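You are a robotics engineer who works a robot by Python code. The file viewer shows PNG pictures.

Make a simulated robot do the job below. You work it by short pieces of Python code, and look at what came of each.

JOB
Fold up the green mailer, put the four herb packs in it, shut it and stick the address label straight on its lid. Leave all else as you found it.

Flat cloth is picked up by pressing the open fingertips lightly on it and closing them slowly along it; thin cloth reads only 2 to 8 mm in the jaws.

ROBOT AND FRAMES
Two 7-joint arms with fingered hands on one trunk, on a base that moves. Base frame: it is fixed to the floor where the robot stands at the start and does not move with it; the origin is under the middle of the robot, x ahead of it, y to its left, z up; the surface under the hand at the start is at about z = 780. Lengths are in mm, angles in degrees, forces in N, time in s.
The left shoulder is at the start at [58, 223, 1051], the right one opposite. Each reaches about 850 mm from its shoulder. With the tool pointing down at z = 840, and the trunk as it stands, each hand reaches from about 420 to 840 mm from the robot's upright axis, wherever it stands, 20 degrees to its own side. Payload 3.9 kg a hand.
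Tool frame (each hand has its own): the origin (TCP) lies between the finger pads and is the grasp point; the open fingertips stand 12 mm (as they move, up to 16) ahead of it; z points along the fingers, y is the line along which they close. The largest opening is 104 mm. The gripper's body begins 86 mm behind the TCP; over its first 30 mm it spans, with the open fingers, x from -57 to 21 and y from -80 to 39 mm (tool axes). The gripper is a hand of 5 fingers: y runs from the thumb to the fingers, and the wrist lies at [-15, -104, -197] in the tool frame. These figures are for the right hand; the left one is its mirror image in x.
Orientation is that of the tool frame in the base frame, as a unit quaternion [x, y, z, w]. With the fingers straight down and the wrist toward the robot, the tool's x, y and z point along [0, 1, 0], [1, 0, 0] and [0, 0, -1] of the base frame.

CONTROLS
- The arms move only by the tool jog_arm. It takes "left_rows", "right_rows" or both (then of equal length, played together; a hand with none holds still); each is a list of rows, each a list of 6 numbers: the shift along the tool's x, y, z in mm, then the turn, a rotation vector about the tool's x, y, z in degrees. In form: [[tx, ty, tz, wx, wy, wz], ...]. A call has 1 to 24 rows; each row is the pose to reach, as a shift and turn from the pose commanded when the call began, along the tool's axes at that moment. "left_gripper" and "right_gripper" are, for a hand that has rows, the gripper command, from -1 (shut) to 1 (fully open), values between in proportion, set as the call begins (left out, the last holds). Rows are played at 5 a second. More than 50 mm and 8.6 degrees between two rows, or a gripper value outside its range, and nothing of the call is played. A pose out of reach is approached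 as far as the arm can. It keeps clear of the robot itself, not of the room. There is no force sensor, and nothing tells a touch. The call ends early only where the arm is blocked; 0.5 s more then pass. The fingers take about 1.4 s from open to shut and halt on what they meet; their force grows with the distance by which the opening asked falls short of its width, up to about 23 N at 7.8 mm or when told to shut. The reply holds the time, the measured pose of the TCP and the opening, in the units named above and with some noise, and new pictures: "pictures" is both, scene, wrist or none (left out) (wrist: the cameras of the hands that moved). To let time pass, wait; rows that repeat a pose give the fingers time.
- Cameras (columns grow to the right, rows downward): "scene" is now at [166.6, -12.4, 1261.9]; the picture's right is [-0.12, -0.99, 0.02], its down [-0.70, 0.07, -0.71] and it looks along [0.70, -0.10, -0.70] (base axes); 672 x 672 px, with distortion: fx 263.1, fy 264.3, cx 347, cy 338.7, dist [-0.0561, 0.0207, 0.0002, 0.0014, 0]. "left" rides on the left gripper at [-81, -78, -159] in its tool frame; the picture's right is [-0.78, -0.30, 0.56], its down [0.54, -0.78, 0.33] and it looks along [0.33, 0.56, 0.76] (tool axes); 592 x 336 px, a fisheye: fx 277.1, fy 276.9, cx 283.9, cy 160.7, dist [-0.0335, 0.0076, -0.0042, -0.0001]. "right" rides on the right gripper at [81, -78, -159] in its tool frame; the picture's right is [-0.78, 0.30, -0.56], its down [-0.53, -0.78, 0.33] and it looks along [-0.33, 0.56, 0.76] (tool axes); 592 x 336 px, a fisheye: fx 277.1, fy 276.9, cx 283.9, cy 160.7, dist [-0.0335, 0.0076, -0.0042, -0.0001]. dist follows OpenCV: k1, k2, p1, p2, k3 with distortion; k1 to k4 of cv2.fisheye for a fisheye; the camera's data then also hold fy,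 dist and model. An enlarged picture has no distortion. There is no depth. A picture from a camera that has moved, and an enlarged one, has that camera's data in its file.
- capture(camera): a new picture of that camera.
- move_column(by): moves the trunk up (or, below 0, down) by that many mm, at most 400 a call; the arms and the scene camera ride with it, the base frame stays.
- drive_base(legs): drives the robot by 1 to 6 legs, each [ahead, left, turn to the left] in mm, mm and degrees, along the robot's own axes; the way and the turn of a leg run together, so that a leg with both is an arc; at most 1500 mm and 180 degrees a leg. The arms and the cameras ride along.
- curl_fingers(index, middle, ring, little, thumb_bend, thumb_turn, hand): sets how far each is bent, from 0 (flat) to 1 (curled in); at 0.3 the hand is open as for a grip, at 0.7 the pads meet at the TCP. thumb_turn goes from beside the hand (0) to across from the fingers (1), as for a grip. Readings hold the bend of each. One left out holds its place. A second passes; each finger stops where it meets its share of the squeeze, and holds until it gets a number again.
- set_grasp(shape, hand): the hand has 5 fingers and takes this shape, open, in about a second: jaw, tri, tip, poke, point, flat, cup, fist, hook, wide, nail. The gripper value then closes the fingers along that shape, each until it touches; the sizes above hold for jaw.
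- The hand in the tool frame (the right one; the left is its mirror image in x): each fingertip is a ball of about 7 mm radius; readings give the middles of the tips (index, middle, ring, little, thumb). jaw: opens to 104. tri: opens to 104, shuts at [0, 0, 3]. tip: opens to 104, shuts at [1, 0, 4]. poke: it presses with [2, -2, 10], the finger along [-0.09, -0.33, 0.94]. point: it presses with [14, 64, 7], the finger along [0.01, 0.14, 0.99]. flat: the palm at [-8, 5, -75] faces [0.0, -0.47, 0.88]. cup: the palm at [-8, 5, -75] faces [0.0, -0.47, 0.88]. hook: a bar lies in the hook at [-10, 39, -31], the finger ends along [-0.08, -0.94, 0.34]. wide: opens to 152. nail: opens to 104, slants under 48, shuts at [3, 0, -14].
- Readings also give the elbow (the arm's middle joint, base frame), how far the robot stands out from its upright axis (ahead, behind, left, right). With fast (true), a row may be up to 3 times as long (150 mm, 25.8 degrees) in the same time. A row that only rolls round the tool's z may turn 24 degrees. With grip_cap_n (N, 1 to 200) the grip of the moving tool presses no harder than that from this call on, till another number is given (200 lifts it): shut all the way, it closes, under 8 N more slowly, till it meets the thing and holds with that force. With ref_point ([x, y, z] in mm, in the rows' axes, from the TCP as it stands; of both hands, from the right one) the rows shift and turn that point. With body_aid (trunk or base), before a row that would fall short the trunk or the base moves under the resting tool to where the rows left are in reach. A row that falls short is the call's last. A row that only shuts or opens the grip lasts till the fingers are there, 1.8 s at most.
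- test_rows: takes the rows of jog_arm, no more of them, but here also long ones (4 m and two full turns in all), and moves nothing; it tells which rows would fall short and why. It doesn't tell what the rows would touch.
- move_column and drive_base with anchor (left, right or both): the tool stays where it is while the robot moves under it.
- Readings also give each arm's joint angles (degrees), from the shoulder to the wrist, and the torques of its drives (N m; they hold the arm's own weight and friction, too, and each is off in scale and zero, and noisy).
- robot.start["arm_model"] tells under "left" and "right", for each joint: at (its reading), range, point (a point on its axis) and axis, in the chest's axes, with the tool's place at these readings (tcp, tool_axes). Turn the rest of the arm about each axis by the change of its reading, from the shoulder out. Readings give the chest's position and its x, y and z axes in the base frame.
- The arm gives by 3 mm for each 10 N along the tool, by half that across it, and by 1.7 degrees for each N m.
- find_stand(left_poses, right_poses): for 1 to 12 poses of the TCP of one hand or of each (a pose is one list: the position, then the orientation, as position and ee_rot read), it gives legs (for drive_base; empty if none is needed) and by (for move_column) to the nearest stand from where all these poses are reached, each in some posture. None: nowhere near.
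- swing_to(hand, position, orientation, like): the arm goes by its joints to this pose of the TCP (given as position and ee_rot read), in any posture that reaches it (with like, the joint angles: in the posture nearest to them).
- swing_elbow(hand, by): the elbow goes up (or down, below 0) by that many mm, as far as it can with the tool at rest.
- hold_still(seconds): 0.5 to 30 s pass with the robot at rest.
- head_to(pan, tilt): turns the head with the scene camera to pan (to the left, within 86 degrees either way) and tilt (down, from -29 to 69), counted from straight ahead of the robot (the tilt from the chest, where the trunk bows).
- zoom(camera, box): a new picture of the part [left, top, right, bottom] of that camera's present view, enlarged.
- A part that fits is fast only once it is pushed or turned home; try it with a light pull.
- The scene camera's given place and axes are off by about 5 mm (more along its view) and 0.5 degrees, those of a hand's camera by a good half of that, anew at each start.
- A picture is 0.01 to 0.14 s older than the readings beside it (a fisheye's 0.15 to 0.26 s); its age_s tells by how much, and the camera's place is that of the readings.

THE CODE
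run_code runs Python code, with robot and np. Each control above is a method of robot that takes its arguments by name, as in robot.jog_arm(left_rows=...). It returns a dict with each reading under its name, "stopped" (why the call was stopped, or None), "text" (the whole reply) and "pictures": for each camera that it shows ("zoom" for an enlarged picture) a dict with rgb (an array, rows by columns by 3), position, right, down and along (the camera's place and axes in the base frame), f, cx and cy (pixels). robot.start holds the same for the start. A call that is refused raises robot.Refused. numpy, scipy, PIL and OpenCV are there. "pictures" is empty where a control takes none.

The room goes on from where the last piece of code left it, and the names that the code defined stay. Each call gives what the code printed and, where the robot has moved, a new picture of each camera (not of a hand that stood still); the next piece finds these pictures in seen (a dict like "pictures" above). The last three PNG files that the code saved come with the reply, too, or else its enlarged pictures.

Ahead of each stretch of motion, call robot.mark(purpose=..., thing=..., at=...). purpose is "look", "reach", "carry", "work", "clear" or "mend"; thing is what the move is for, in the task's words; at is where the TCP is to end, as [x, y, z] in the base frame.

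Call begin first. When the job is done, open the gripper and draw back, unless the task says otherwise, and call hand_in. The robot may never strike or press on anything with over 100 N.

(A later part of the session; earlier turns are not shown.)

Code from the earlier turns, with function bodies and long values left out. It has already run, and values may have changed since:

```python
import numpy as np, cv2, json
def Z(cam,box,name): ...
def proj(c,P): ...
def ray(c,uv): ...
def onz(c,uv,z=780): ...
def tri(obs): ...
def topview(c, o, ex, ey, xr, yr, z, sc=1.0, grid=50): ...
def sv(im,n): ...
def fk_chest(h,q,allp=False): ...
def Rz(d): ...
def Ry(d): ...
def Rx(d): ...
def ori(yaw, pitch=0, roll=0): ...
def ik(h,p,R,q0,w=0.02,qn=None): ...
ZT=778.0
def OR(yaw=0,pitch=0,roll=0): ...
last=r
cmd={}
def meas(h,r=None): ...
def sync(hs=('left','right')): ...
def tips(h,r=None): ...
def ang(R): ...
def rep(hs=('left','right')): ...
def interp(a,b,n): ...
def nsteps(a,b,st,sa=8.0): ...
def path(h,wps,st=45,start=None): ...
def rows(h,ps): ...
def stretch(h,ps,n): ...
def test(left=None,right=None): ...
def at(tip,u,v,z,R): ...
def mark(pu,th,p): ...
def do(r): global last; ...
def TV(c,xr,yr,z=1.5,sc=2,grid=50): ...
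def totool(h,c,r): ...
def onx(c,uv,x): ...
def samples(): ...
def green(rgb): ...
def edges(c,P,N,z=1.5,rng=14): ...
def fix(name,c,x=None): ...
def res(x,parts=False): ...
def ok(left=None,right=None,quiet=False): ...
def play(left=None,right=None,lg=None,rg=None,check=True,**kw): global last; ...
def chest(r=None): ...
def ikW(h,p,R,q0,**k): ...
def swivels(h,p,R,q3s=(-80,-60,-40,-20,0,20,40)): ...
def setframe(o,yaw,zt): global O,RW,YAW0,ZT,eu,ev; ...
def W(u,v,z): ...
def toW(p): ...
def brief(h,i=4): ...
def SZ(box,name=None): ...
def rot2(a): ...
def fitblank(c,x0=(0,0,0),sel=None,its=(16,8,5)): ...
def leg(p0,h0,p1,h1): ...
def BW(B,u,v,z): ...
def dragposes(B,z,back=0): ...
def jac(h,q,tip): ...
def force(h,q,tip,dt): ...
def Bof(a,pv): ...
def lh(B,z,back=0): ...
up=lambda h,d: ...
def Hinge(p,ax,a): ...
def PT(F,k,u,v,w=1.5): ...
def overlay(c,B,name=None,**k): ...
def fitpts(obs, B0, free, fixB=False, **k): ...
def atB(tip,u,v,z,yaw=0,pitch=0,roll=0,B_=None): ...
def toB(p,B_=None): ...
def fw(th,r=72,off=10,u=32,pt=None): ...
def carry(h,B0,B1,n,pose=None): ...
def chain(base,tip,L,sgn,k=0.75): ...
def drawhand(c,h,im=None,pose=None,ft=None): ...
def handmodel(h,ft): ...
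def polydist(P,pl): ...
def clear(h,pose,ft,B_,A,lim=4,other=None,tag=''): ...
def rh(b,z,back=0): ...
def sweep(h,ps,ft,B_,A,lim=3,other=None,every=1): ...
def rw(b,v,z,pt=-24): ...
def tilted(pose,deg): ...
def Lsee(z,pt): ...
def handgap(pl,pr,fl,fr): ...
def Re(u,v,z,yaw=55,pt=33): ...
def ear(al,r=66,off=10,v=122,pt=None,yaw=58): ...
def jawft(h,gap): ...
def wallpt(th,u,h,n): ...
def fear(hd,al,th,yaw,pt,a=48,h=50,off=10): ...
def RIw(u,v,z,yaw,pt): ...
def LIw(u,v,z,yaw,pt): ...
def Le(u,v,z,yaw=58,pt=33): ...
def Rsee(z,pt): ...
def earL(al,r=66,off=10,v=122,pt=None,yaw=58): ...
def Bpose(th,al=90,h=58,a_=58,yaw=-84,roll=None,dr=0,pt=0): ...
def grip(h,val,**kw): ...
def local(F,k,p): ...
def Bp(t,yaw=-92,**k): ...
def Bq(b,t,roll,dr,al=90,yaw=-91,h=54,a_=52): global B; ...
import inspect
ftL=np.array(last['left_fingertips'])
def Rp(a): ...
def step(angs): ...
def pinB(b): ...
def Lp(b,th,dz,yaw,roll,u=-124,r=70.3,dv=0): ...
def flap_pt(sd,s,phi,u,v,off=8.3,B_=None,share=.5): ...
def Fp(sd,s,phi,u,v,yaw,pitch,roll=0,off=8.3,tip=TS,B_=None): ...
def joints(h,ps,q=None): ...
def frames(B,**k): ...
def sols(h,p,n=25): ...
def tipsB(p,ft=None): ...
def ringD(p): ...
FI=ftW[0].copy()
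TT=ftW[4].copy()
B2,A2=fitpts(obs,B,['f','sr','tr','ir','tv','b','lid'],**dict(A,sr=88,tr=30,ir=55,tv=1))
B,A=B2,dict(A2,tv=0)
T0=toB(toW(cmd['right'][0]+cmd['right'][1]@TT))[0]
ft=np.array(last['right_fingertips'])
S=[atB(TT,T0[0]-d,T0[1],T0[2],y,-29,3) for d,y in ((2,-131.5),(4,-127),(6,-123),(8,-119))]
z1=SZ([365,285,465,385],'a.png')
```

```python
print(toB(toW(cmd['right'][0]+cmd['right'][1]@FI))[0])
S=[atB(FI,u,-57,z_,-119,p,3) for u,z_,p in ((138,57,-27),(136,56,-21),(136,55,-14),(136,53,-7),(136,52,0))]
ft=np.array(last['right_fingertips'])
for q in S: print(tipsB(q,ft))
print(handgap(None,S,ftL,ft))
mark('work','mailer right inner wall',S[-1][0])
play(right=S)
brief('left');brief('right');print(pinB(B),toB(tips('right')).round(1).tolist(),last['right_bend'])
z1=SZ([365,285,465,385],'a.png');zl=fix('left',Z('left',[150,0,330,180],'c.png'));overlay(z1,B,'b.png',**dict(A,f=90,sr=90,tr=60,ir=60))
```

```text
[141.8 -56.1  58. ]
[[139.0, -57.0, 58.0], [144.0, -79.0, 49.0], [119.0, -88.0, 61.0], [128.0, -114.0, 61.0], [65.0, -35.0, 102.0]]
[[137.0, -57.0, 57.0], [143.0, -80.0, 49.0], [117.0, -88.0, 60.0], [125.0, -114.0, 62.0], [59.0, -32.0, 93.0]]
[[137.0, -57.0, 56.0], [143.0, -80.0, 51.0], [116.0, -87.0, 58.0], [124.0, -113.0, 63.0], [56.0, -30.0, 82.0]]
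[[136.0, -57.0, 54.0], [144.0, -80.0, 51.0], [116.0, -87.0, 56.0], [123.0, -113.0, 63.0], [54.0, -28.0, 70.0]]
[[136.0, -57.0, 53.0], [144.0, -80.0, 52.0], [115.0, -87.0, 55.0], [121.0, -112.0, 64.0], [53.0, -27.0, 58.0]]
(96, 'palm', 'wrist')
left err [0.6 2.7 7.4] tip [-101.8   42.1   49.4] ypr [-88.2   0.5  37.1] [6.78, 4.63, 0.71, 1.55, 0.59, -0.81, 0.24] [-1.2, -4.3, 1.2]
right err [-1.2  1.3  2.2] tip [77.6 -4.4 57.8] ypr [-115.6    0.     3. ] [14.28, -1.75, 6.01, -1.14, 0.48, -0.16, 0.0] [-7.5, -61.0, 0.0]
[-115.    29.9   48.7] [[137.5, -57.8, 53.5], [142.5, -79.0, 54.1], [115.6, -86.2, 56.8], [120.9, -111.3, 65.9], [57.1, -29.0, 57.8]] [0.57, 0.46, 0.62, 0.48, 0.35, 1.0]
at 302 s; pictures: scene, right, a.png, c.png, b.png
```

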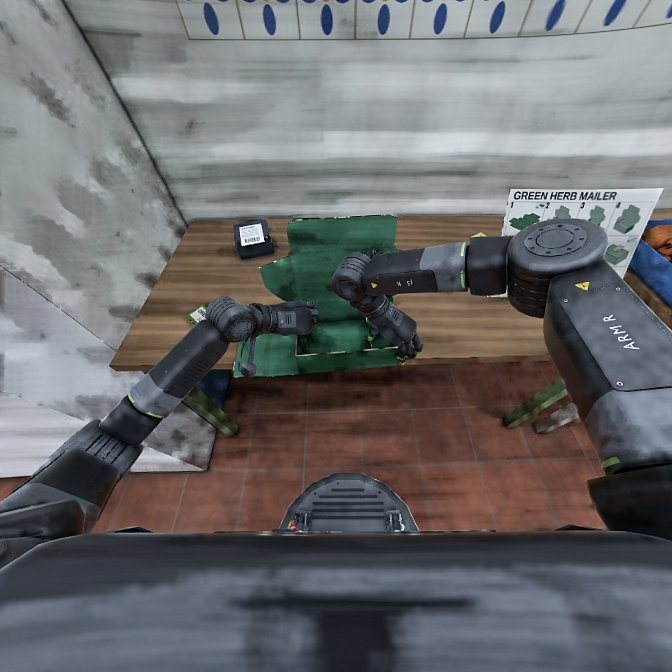

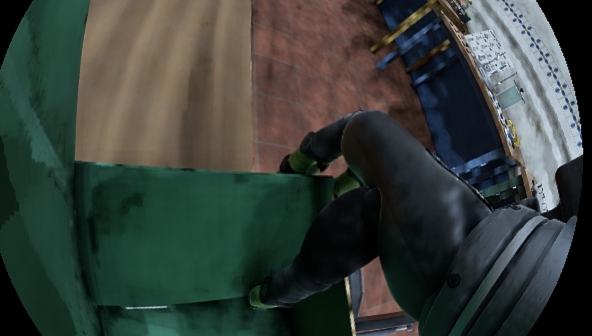

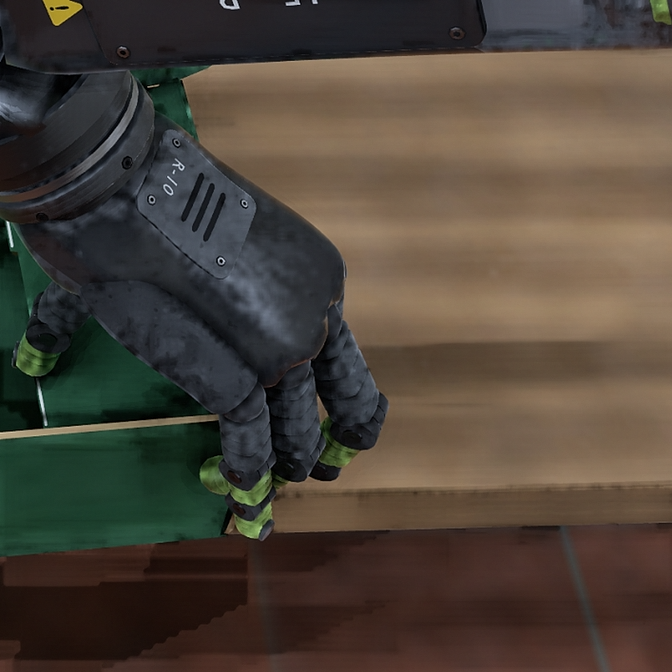

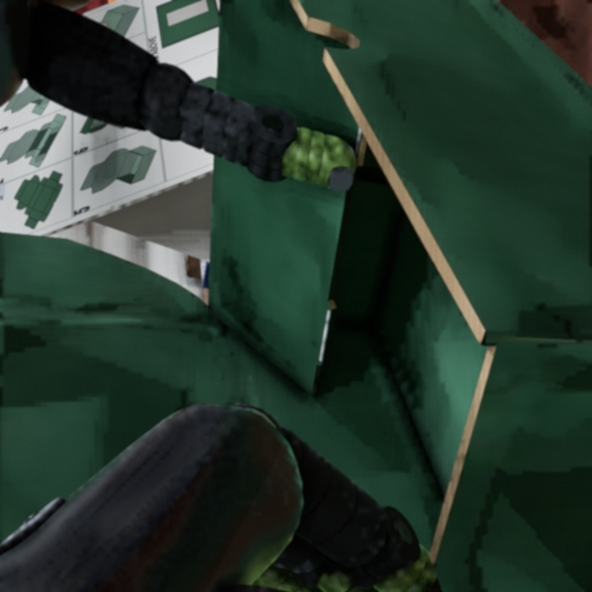

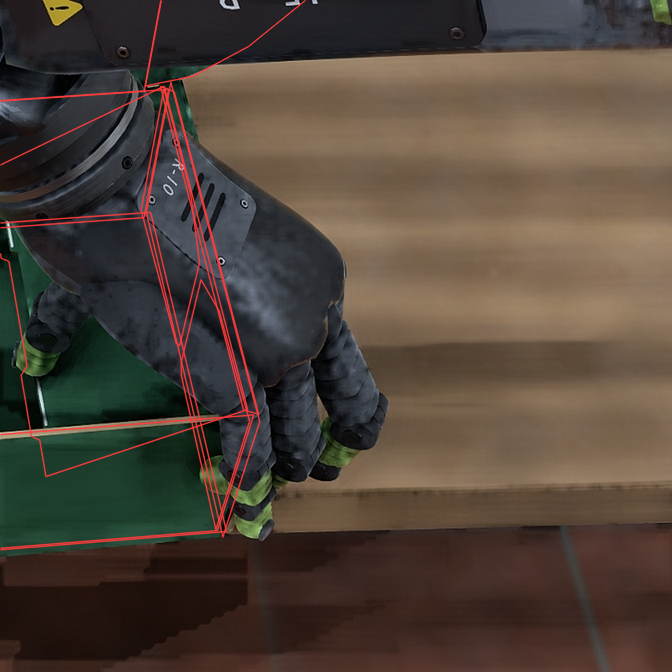

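```python
do(robot.curl_fingers(hand='right',thumb_bend=.5,thumb_turn=1,index=.61,middle=.55))
brief('left');brief('right');print(pinB(B),toB(tips('right')).round(1).tolist(),last['right_bend'],last['right_fingertips'])
z1=SZ([365,285,465,385],'a.png');zl=fix('left',Z('left',[150,0,330,180],'c.png'));zr=fix('right',Z('right',[40,130,240,330],'b.png'))
```

```text
left err [0.3 2.8 7.4] tip [-102.1   42.2   49.4] ypr [-88.2   0.5  37.1] [6.62, 4.66, 0.69, 1.76, 0.47, -0.97, 0.28] [-1.2, -4.3, 1.2]
right err [-2.2 -0.5  0.5] tip [89.5 -4.2 55. ] ypr [-115.6   -0.     3.1] [15.74, -1.69, 6.22, -1.6, -0.02, -0.25, 0.07] [-0.2, -50.3, 1.5]
[-115.2   30.1   48.7] [[135.6, -58.6, 53.1], [133.9, -78.1, 51.6], [116.1, -88.3, 54.2], [119.9, -113.1, 64.0], [68.9, -29.5, 55.0]] [0.59, 0.52, 0.6, 0.48, 0.4, 0.99] [[6.5, 22.2, 3.8], [-11.4, 30.1, 4.3], [-28.8, 19.5, 0.7], [-48.1, 34.8, -10.2], [-0.2, -50.3, 1.5]]
at 303 s; pictures: scene, right, a.png, c.png, b.png
```

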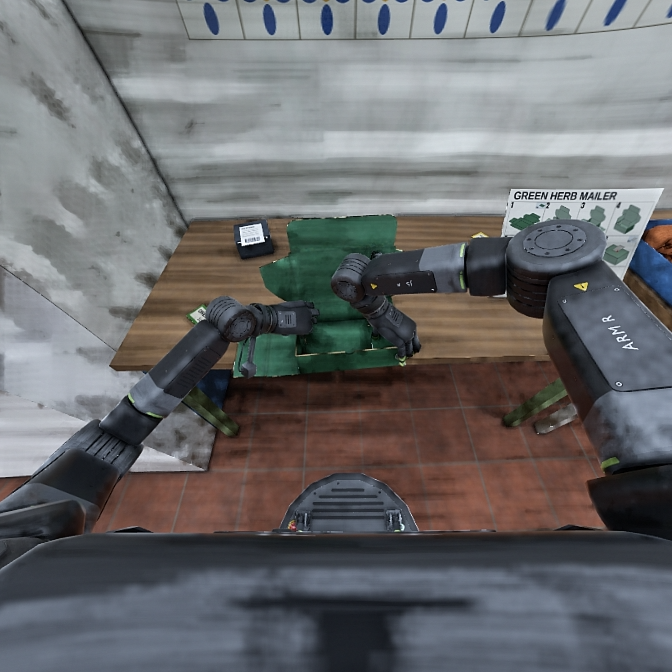

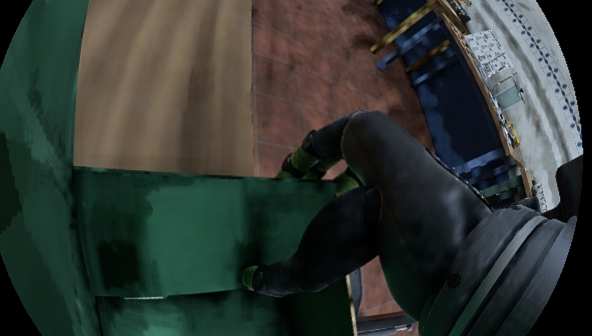

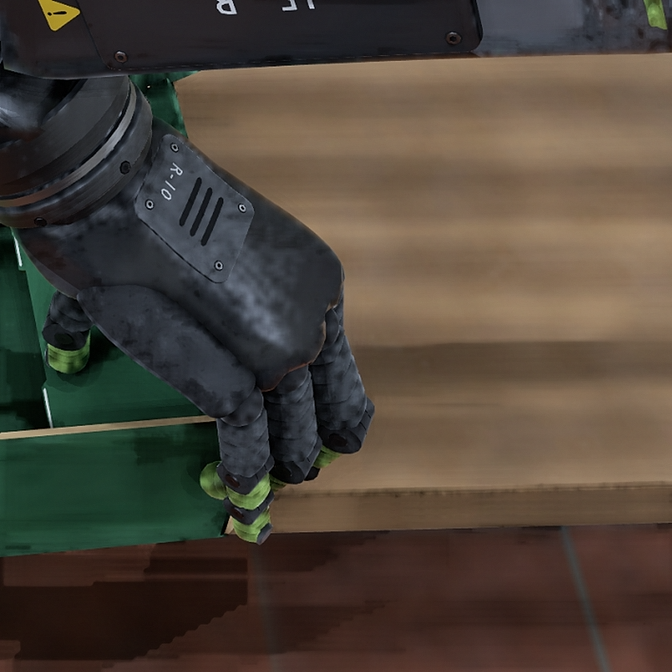

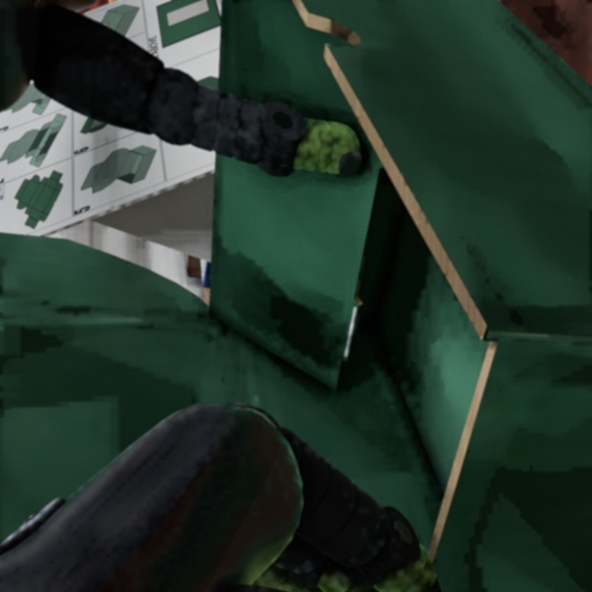

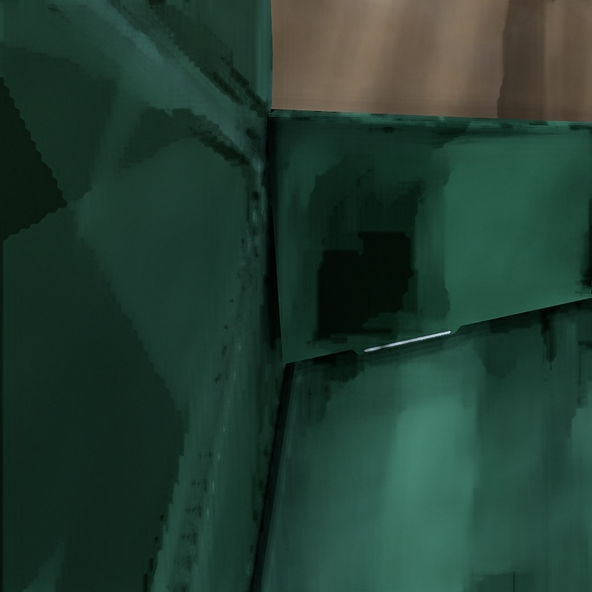

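```python
S=[atB(FI,136.5,-56,48,-118,2,3),atB(FI,137,-55,44,-117,4,3)]
play(right=S);print(toB(tips('right')).round(1).tolist(),last['right_bend'])
do(robot.curl_fingers(hand='right',thumb_bend=.82,thumb_turn=1,index=.61,middle=.56));print(toB(tips('right')).round(1).tolist(),last['right_bend'])
do(robot.hold_still(seconds=1))
brief('left');brief('right');print(pinB(B),toB(tips('right')).round(1).tolist(),last['right_bend'],last['right_fingertips'])
print([k for k in last if k not in ('text','pictures')]);print(last['text'][-400:])
z1=SZ([365,285,465,385],'a.png');zl=fix('left',Z('left',[150,0,330,180],'c.png'));zr=fix('right',Z('right',[40,130,240,330],'b.png'))
```

```text
[[135.8, -57.3, 47.7], [135.2, -77.8, 47.0], [118.2, -87.4, 49.7], [123.3, -112.1, 60.4], [72.0, -33.6, 44.3]] [0.6, 0.53, 0.62, 0.48, 0.41, 1.0]
[[137.4, -54.1, 45.6], [135.2, -72.3, 44.2], [119.6, -85.1, 46.1], [123.0, -109.0, 58.3], [78.4, -37.3, 43.6]] [0.6, 0.53, 0.6, 0.48, 0.51, 1.0]
left err [-0.8  2.   7.5] tip [-103.2   41.4   49.5] ypr [-88.2   0.5  37.1] [6.61, 4.25, 0.52, 1.94, 0.57, -0.86, 0.27] [-1.2, -4.3, 1.2]
right err [0.1 1.  1.2] tip [107.3 -12.9  42.3] ypr [-113.3    4.3    3.2] [16.46, -1.51, 6.16, -1.53, 0.0, -0.41, 0.12] [-3.2, -32.2, 2.9]
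[-116.4   29.3   48.8] [[136.8, -54.3, 45.5], [135.5, -73.5, 44.5], [120.4, -83.9, 46.5], [124.5, -109.7, 57.9], [86.2, -39.2, 42.3]] [0.61, 0.54, 0.6, 0.48, 0.5, 1.0] [[6.1, 19.9, 4.1], [-11.6, 27.3, 4.7], [-27.6, 18.7, 1.2], [-48.1, 34.8, -10.2], [-3.2, -32.2, 2.9]]
['stopped', 'time_s', 'left_position', 'left_ee_rot', 'left_finger_gap', 'left_shape', 'left_bend', 'left_fingertips', 'left_joint angles', 'left_joint torques', 'left_elbow', 'right_position', 'right_ee_rot', 'right_finger_gap', 'right_shape', 'right_bend', 'right_fingertips', 'right_joint angles', 'right_joint torques', 'right_elbow', 'trunk travel left (down, up)', 'robot x, y, heading', 'stands out', 'chest position', 'chest axes', 'head pan, tilt']
8]
right_joint torques: [16.46, -1.51, 6.16, -1.53, 0.0, -0.41, 0.12]
right_elbow: [-47.8, -381.0, 1148.8]
trunk travel left (down, up): [-285.0, 106.0]
robot x, y, heading: [-270.7, -19.7, -24.5]
stands out: [555.0, 376.0, 482.0, 313.0]
chest position: [-284.5, -15.2, 1171.2]
chest axes: [[0.9099, -0.4128, -0.0413], [0.4131, 0.9107, -0.0003], [0.0377, -0.0168, 0.9991]]
head pan, tilt: [0.1, 52.0]
at 307 s; pictures: scene, right, a.png, c.png, b.png
```

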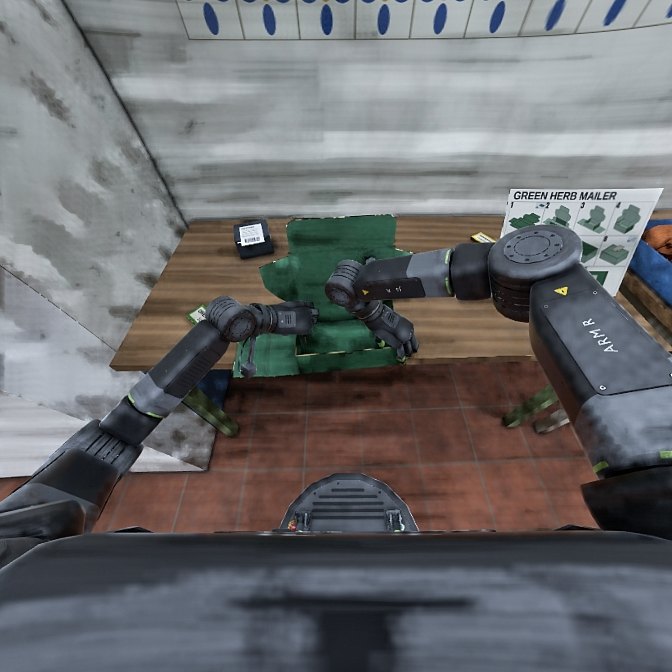

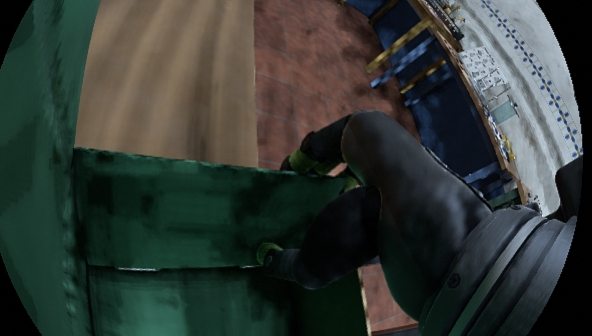

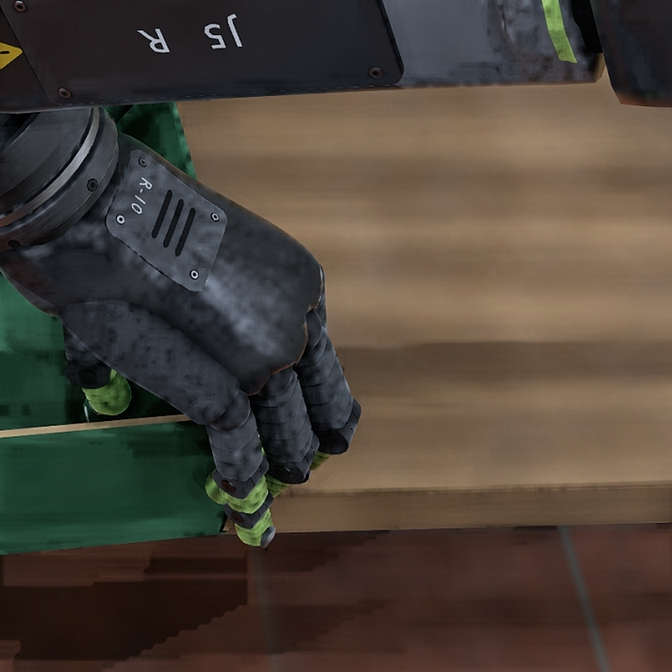

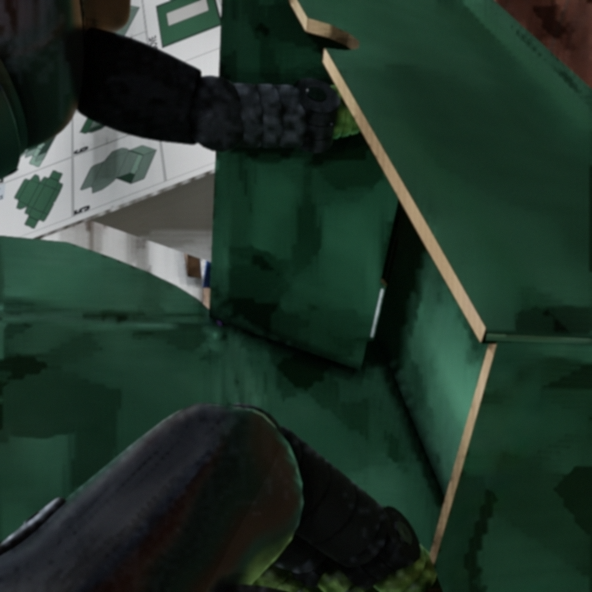

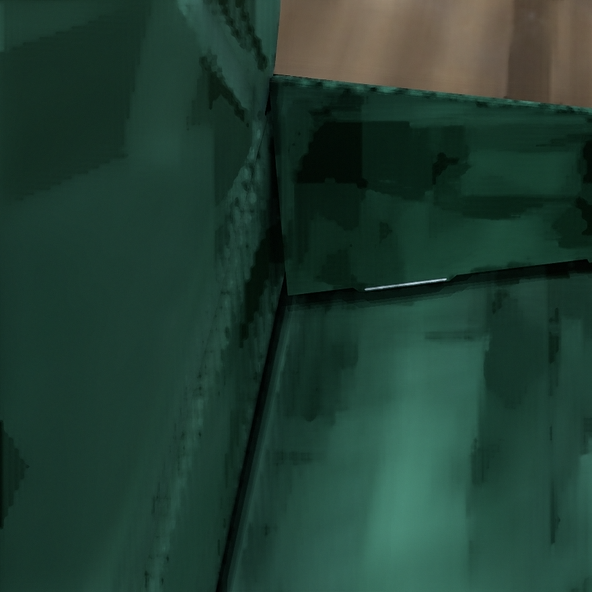

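```python
for i in range(2):
    do(robot.hold_still(seconds=1.2));print(last['time_s'],toB(tips('right')).round(1).tolist(),last['right_bend'],last['right_fingertips'][4])
print([l for l in last['text'].split('\n') if 'click' in l.lower() or 'sound' in l.lower() or 'hear' in l.lower()])
zl=fix('left',Z('left',[150,0,330,180],'c.png'));zr=fix('right',Z('right',[40,130,240,330],'b.png'))
```

```text
307.9 [[136.8, -54.3, 45.5], [135.5, -73.5, 44.5], [120.4, -83.9, 46.5], [124.5, -109.7, 57.9], [86.2, -39.2, 42.3]] [0.61, 0.54, 0.6, 0.48, 0.5, 1.0] [-3.2, -32.2, 2.9]
309.1 [[136.8, -54.3, 45.5], [135.5, -73.5, 44.5], [120.4, -83.9, 46.5], [124.5, -109.7, 57.9], [87.3, -39.5, 42.9]] [0.61, 0.54, 0.6, 0.48, 0.5, 1.0] [-3.0, -31.0, 2.4]
[]
at 309 s; pictures: scene, c.png, b.png
```

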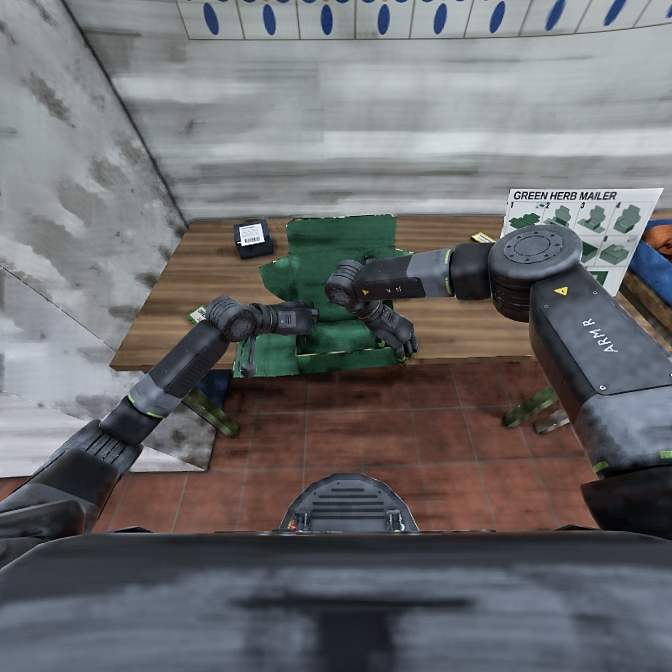

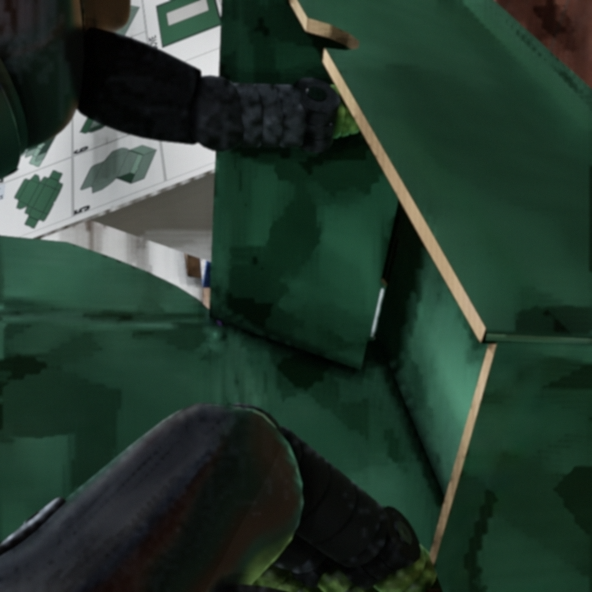

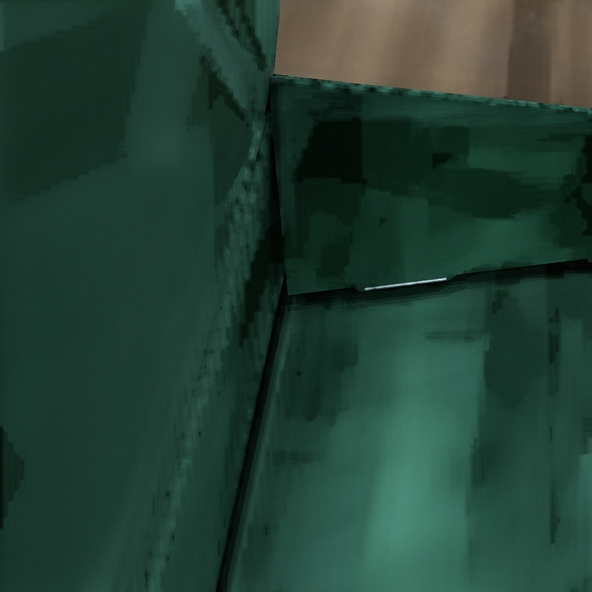

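```python
z=SZ([260,230,480,450],'a.png');zr2=fix('right',Z('right',[40,120,130,210],'b.png'));zl2=fix('left',Z('left',[195,75,275,155],'c.png'));rep()
```

```text
t 309.1 stopped None
left tcp [-99.   41.9  51.2] ypr [-88.2   0.5  37.1] err [-0.8  2.1  7.5] gap 0.0 bend [0.68, 0.71, 0.57, 0.55, 0.74, 1.0]
   tips [[-92.2, 40.8, 43.3], [-94.8, 52.7, 55.0], [-75.4, 64.1, 68.3], [-71.4, 69.7, 86.8], [-103.2, 41.5, 49.5]]
   q [31.2, 35.2, -37.9, 104.2, 53.4, -53.9, -60.7] elb [-388.9 -294.8  158.2] tq [6.81, 4.2, 0.46, 1.76, 0.58, -0.86, 0.26]
right tcp [137.7 -22.8  47.8] ypr [-113.3    4.3    3.2] err [0.1 1.  1.2] gap 37.0 bend [0.61, 0.54, 0.6, 0.48, 0.5, 1.0]
   tips [[158.7, -25.1, 45.5], [158.5, -44.3, 44.5], [144.0, -55.6, 46.5], [149.6, -81.0, 57.9], [108.4, -13.2, 42.9]]
   q [90.1, 5.5, -117.0, 72.5, -87.6, 104.5, -0.8] elb [ 253.6 -134.8  369.5] tq [16.43, -2.01, 6.18, -1.71, 0.0, -0.4, 0.13]
at 309 s; pictures: a.png, b.png, c.png
```

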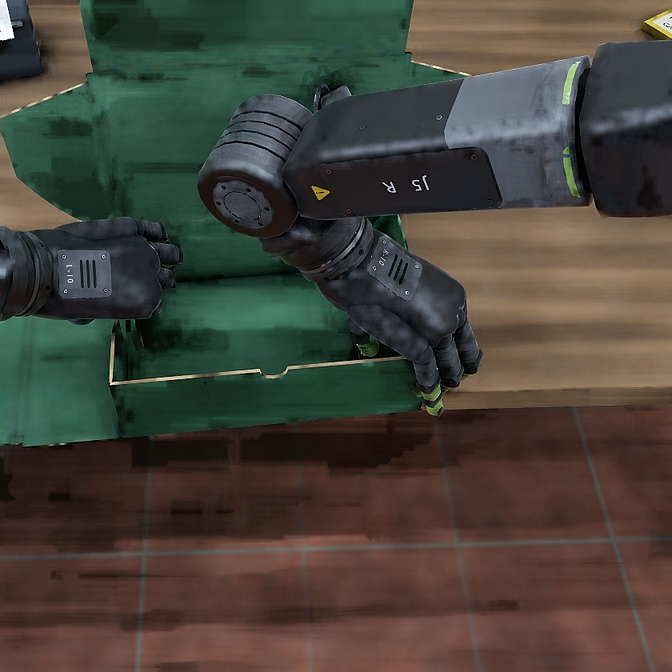

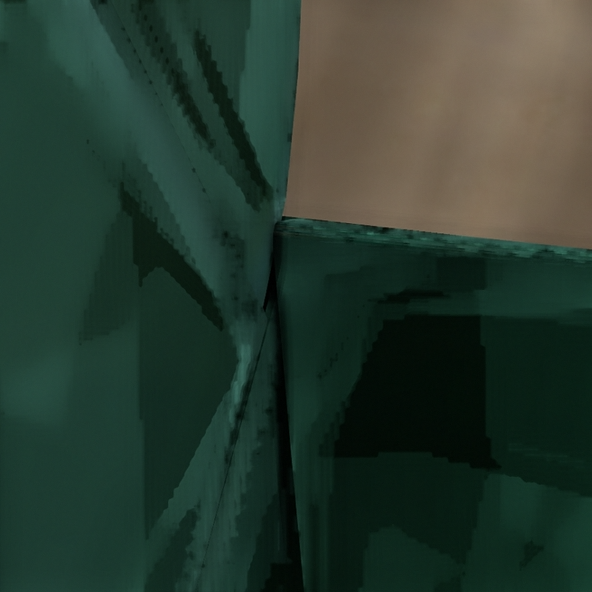

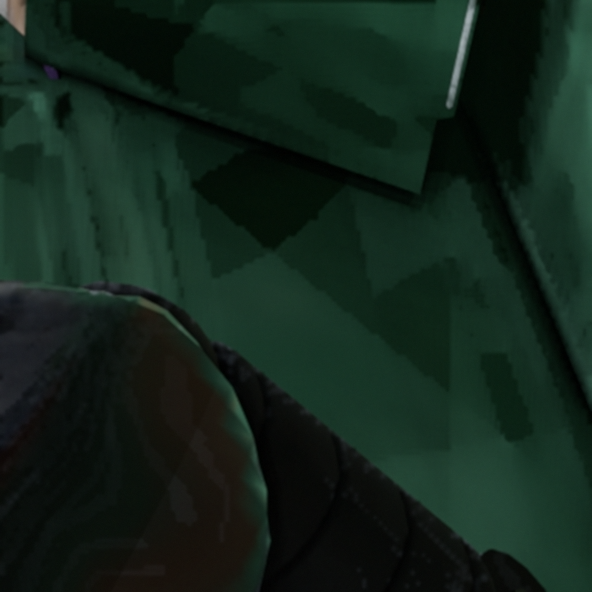

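```python
S=[atB(FI,137,-55,z_,y,p,3) for z_,y,p in ((39,-116,5),(34,-115,5.5),(29,-114,6))]
play(right=S);brief('right');print(toB(tips('right')).round(1).tolist(),last['right_bend'])
do(robot.curl_fingers(hand='right',thumb_bend=.85,thumb_turn=1,index=.63,middle=.58));print(toB(tips('right')).round(1).tolist(),last['right_bend'])
do(robot.hold_still(seconds=1))
brief('left');brief('right');print(pinB(B),toB(tips('right')).round(1).tolist(),last['right_bend'],last['right_fingertips'])
z=SZ([260,230,480,450],'a.png');zl=fix('left',Z('left',[150,0,330,180],'c.png'));zr=fix('right',Z('right',[40,110,240,310],'b.png'))
```

```text
right err [0.8 0.6 2.5] tip [111.1 -15.7  29. ] ypr [-110.7    6.2    2.8] [14.36, -2.78, 5.35, -1.94, -0.16, -1.05, 0.12] [-1.7, -28.8, 1.2]
[[137.3, -54.7, 31.2], [135.0, -74.7, 32.3], [122.3, -85.3, 32.9], [127.2, -110.6, 44.9], [89.8, -42.2, 29.0]] [0.61, 0.56, 0.61, 0.48, 0.5, 1.0]
[[136.8, -54.2, 30.8], [136.6, -74.4, 30.4], [122.6, -86.8, 31.4], [126.9, -111.3, 43.4], [97.0, -45.6, 25.1]] [0.6, 0.55, 0.6, 0.48, 0.62, 1.0]
left err [-0.   3.2  8.2] tip [-102.5   42.6   50.2] ypr [-88.2   0.4  37.1] [6.68, 4.07, 0.31, 2.1, 0.62, -0.85, 0.27] [-1.2, -4.3, 1.2]
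right err [ 1.9 -0.8 -0.3] tip [119.9 -19.2  23.6] ypr [-111.     6.1    2.9] [16.69, -2.54, 6.91, -1.57, -0.22, -0.95, 0.04] [-1.2, -21.1, 4.7]
[-115.6   30.5   49.5] [[134.1, -55.8, 28.6], [134.7, -75.4, 27.6], [121.5, -86.6, 29.7], [127.8, -112.1, 42.0], [98.5, -46.2, 23.6]] [0.63, 0.57, 0.62, 0.48, 0.63, 1.0] [[5.0, 15.6, 3.9], [-12.6, 24.2, 5.0], [-28.2, 17.2, 1.3], [-48.1, 34.8, -10.2], [-1.2, -21.1, 4.7]]
at 313 s; pictures: scene, right, a.png, c.png, b.png
```

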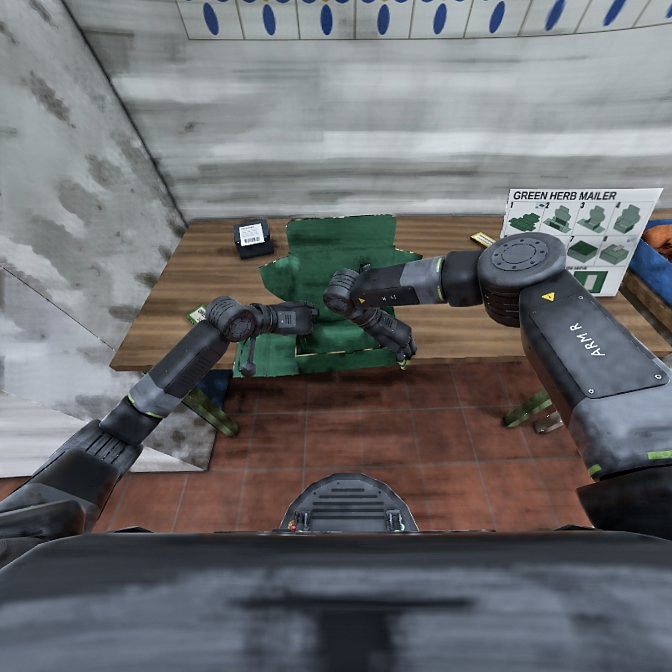

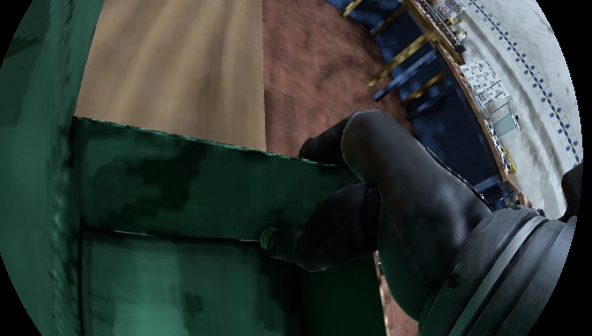

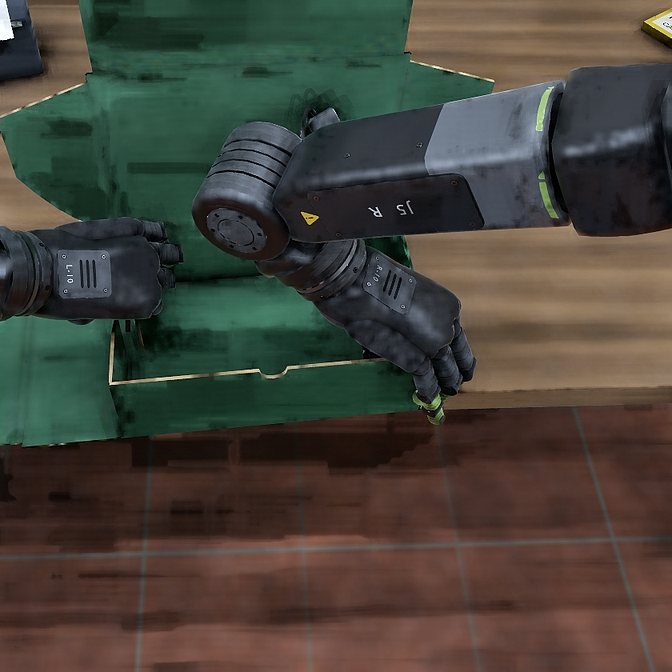

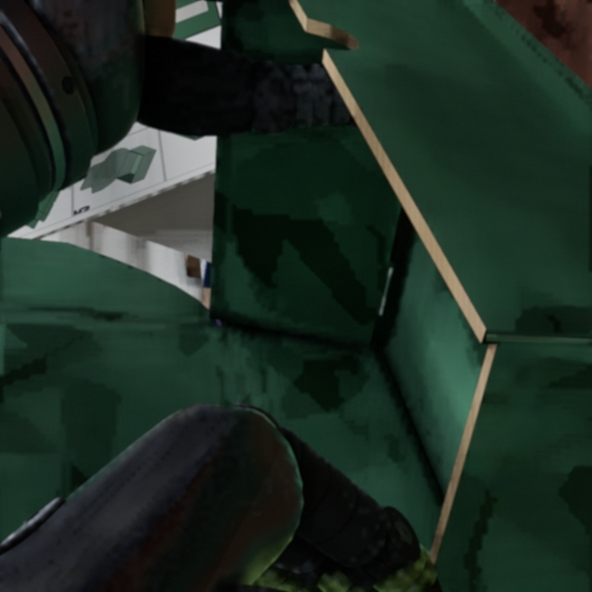

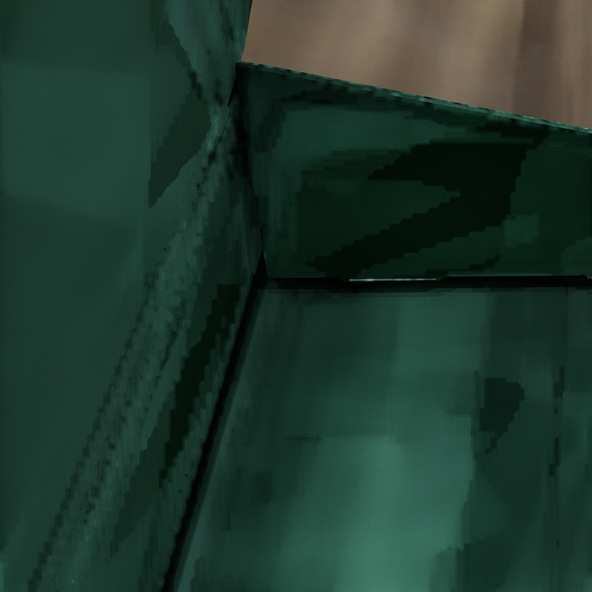

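```python
ft=np.array(last['right_fingertips'])
clear('right',meas('right'),ft,B,dict(A,f=90,sr=90,tr=82,ir=83,b=91),lim=15)
S=[atB(FI,u,-55,29,y,p,4) for u,y,p in ((138.5,-113,5.5),(140,-112,5),(141.5,-111,4.5))]
play(right=S,rg=-1);print(toB(tips('right')).round(1).tolist(),last['right_bend'],last['right_finger_gap'])
grip('right',-1)
brief('left');brief('right');print(pinB(B),toB(tips('right')).round(1).tolist(),last['right_bend'],last['right_fingertips'],last['right_finger_gap'])
print([k for k in last if k not in ('text','pictures')])
z=SZ([260,230,480,450],'a.png');zl=fix('left',Z('left',[200,20,320,140],'c.png'));zr=fix('right',Z('right',[60,100,300,336],'b.png'))
```

```text
cam-lid:-7 indexT-sr:-3 ringT-f:-3 middleT-sr:-3 thumbT-ir:-2 ringD-f:-2 ringD-sr:-2 ringT-fr:-1 indexT-fr:-1
[[135.8, -52.5, 28.5], [135.0, -71.1, 28.0], [123.8, -85.5, 30.2], [117.1, -99.3, 40.8], [109.0, -49.9, 28.3]] [0.65, 0.59, 0.65, 0.66, 0.65, 1.0] 17.3
left err [-0.   3.4  7.7] tip [-102.5   42.8   49.7] ypr [-88.1   0.6  37. ] [6.81, 4.35, 0.53, 1.51, 0.51, -0.86, 0.24] [-1.2, -4.3, 1.2]
right err [-0.5  0.9 -0.4] tip [130.7 -22.3  28.3] ypr [-107.8    4.8    4. ] [17.47, -0.6, 5.38, -1.99, -0.43, 0.48, 0.15] [-1.0, -11.3, 1.6]
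[-115.6   30.7   49. ] [[135.8, -52.5, 28.5], [135.0, -71.1, 28.0], [123.8, -85.5, 30.2], [117.1, -99.3, 40.8], [109.0, -49.9, 28.3]] [0.65, 0.59, 0.65, 0.66, 0.65, 1.0] [[6.3, 14.5, 4.1], [-11.3, 20.5, 3.8], [-28.6, 15.6, 0.0], [-43.1, 15.3, -11.7], [-1.0, -11.3, 1.6]] 16.6
['stopped', 'time_s', 'left_position', 'left_ee_rot', 'left_finger_gap', 'left_shape', 'left_bend', 'left_fingertips', 'left_joint angles', 'left_joint torques', 'left_elbow', 'right_position', 'right_ee_rot', 'right_finger_gap', 'right_shape', 'right_bend', 'right_fingertips', 'right_joint angles', 'right_joint torques', 'right_elbow', "right joints allow a turn about the tool's z of", 'trunk travel left (down, up)', 'robot x, y, heading', 'stands out', 'chest position', 'chest axes', 'head pan, tilt']
at 314 s; pictures: scene, right, a.png, c.png, b.png
```

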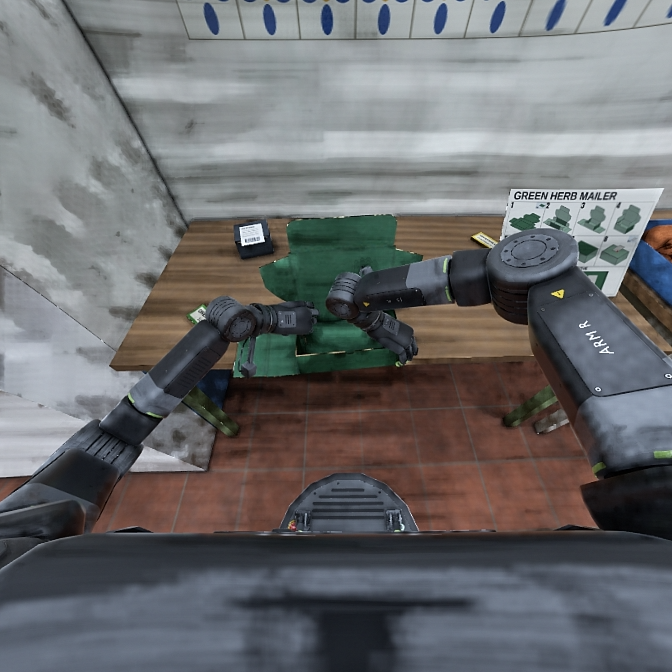

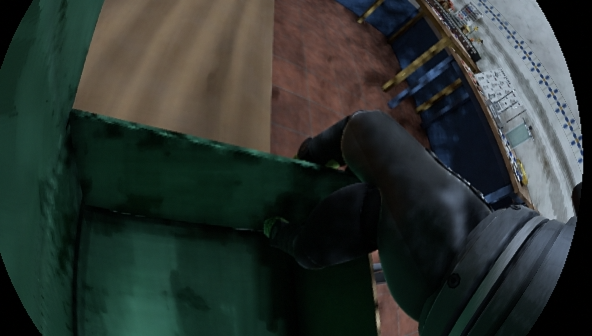

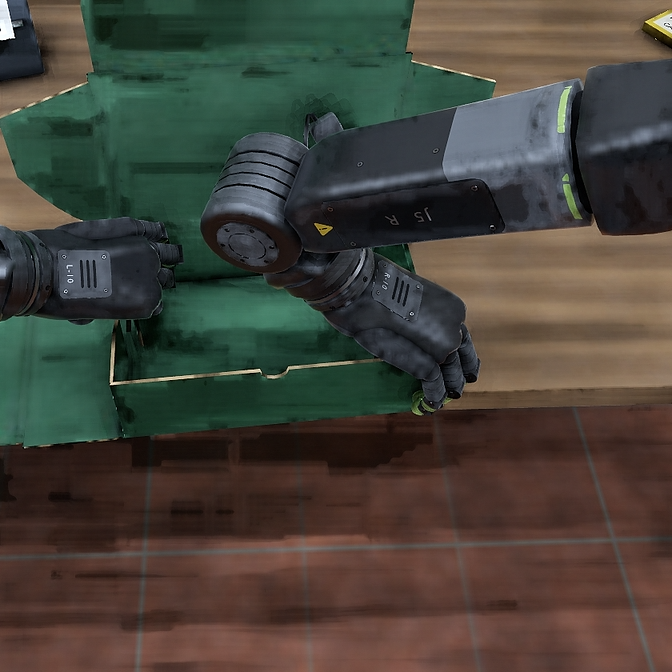

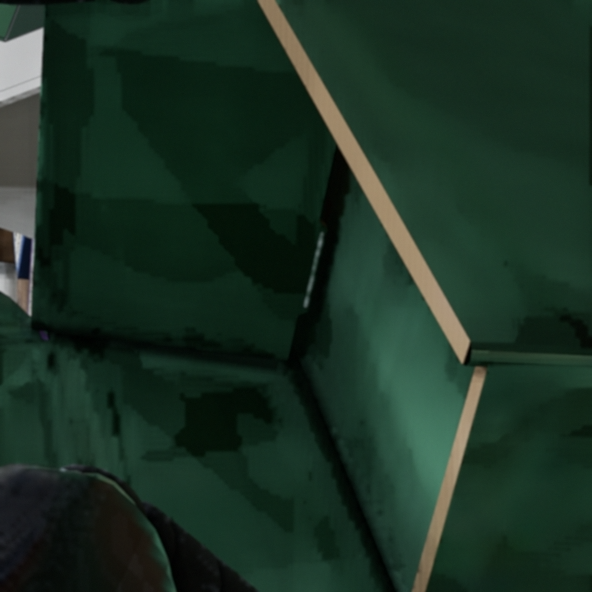

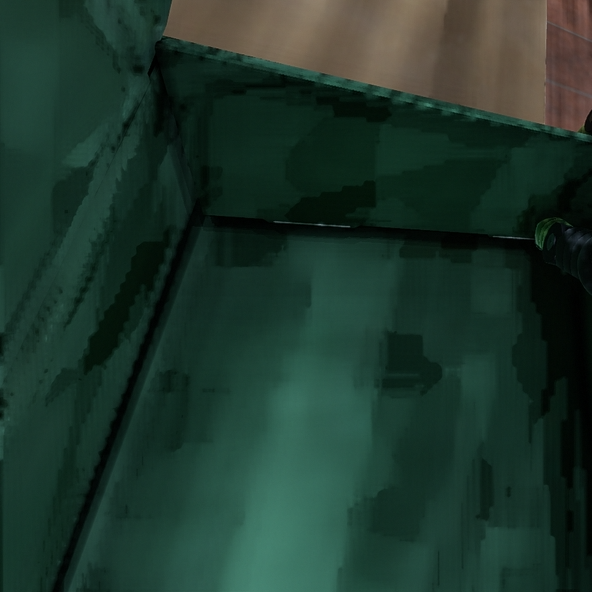

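```python
print(last['text'])
def enh(im,g=.55,k=1.0): return (np.clip((im/255.)**g*k,0,1)*255).astype(np.uint8)
zr=fix('right',Z('right',[130,150,230,250],'b.png'));zl=fix('left',Z('left',[235,45,295,105],'c.png'))
A3=dict(A,f=90,sr=90,tr=88,ir=88,b=91)
sv(enh(zr['rgb']),'a.png');sv(enh(zl['rgb']),'c.png');zz=dict(zr,rgb=enh(zr['rgb']));overlay(zz,B,'b.png',**A3)
```

```text
time_s: 313.9
left_position: [252.1, -125.1, 830.7]
left_ee_rot: [0.933, -0.173, 0.311, 0.062]
left_finger_gap: 0.0
left_shape: fingers
left_bend: [0.68, 0.71, 0.57, 0.55, 0.74, 1.0]
left_fingertips: [[-5.8, 6.7, 5.6], [10.8, 4.5, 3.5], [27.4, 24.3, -0.5], [42.9, 28.5, -11.9], [-1.2, -4.3, 1.2]]
left_joint angles: [31.2, 35.2, -37.9, 104.2, 53.5, -54.0, -60.7]
left_joint torques: [6.81, 4.35, 0.53, 1.51, 0.51, -0.86, 0.24]
left_elbow: [49.4, 272.8, 937.8]
right_position: [96.8, -320.0, 810.2]
right_ee_rot: [0.936, -0.347, 0.018, 0.051]
right_finger_gap: 16.6
right_shape: jaw
right_bend: [0.65, 0.59, 0.65, 0.66, 0.65, 1.0]
right_fingertips: [[6.3, 14.5, 4.1], [-11.3, 20.5, 3.8], [-28.6, 15.6, 0.0], [-43.1, 15.3, -11.7], [-1.0, -11.3, 1.6]]
right_joint angles: [89.4, 5.6, -119.1, 75.3, -91.3, 102.2, -2.1]
right_joint torques: [17.47, -0.6, 5.38, -1.99, -0.43, 0.48, 0.15]
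right_elbow: [-48.1, -383.2, 1144.7]
right joints allow a turn about the tool's z of: [180.0, -160.0]
trunk travel left (down, up): [-285.0, 106.0]
robot x, y, heading: [-270.6, -19.6, -24.5]
stands out: [555.0, 376.0, 482.0, 312.0]
chest position: [-284.1, -14.7, 1171.2]
chest axes: [[0.91, -0.4126, -0.0415], [0.4129, 0.9108, -0.0007], [0.0381, -0.0165, 0.9991]]
head pan, tilt: [0.1, 52.0]
at 314 s; pictures: a.png, c.png, b.png
```

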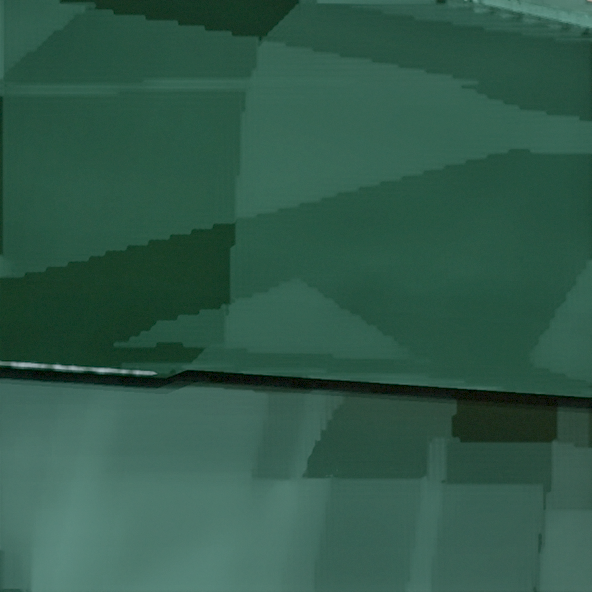

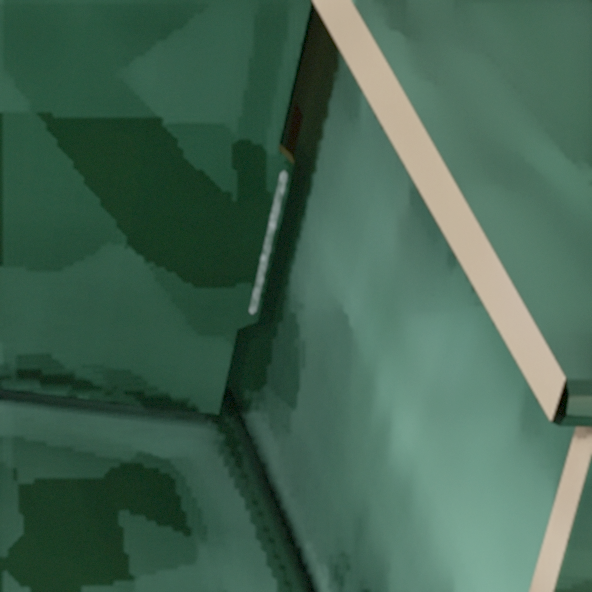

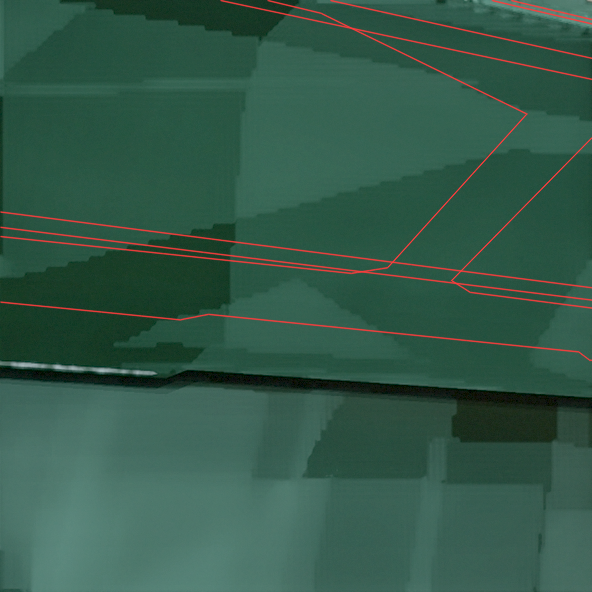

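```python
for a,b in (((163,377),(291,166)),((188,369),(280,149))):
    r=tri([(zr,a),(zl,b)]) if len(inspect.signature(tri).parameters)==1 else tri(zr,a,zl,b)
    print(r, toB(toW(r[0] if isinstance(r,tuple) else r)))
for nm,px in (('corner',(220,412)),('basecorner',(230,392))):
    print(nm,[toB(toW(onz(zl,np.array([px],float),ZT+h)))[0].round(1) for h in (3,6,9)])
zl2=fix('left',Z('left',[195,60,255,120],'c.png'));sv(enh(zl2['rgb']),'c.png');overlay(dict(zl,rgb=enh(zl['rgb'])),B,'b.png',**A3)
```

```text
(array([ 181. , -336.5,  786.2]), [np.float64(1.9067364378932001), np.float64(1.9067364378932052)]) [[107.4  31.8   6.9]]
(array([ 178.6, -336.3,  788.5]), [np.float64(1.9930675933849575), np.float64(1.9930675933849318)]) [[108.   29.4   9.2]]
corner [array([121.3,  89.7,   3. ]), array([113.6,  84.5,   6. ]), array([105.8,  79.2,   9. ])]
basecorner [array([118.8,  83.7,   3. ]), array([111.1,  78.6,   6. ]), array([103.4,  73.5,   9. ])]
at 314 s; pictures: c.png, b.png
```

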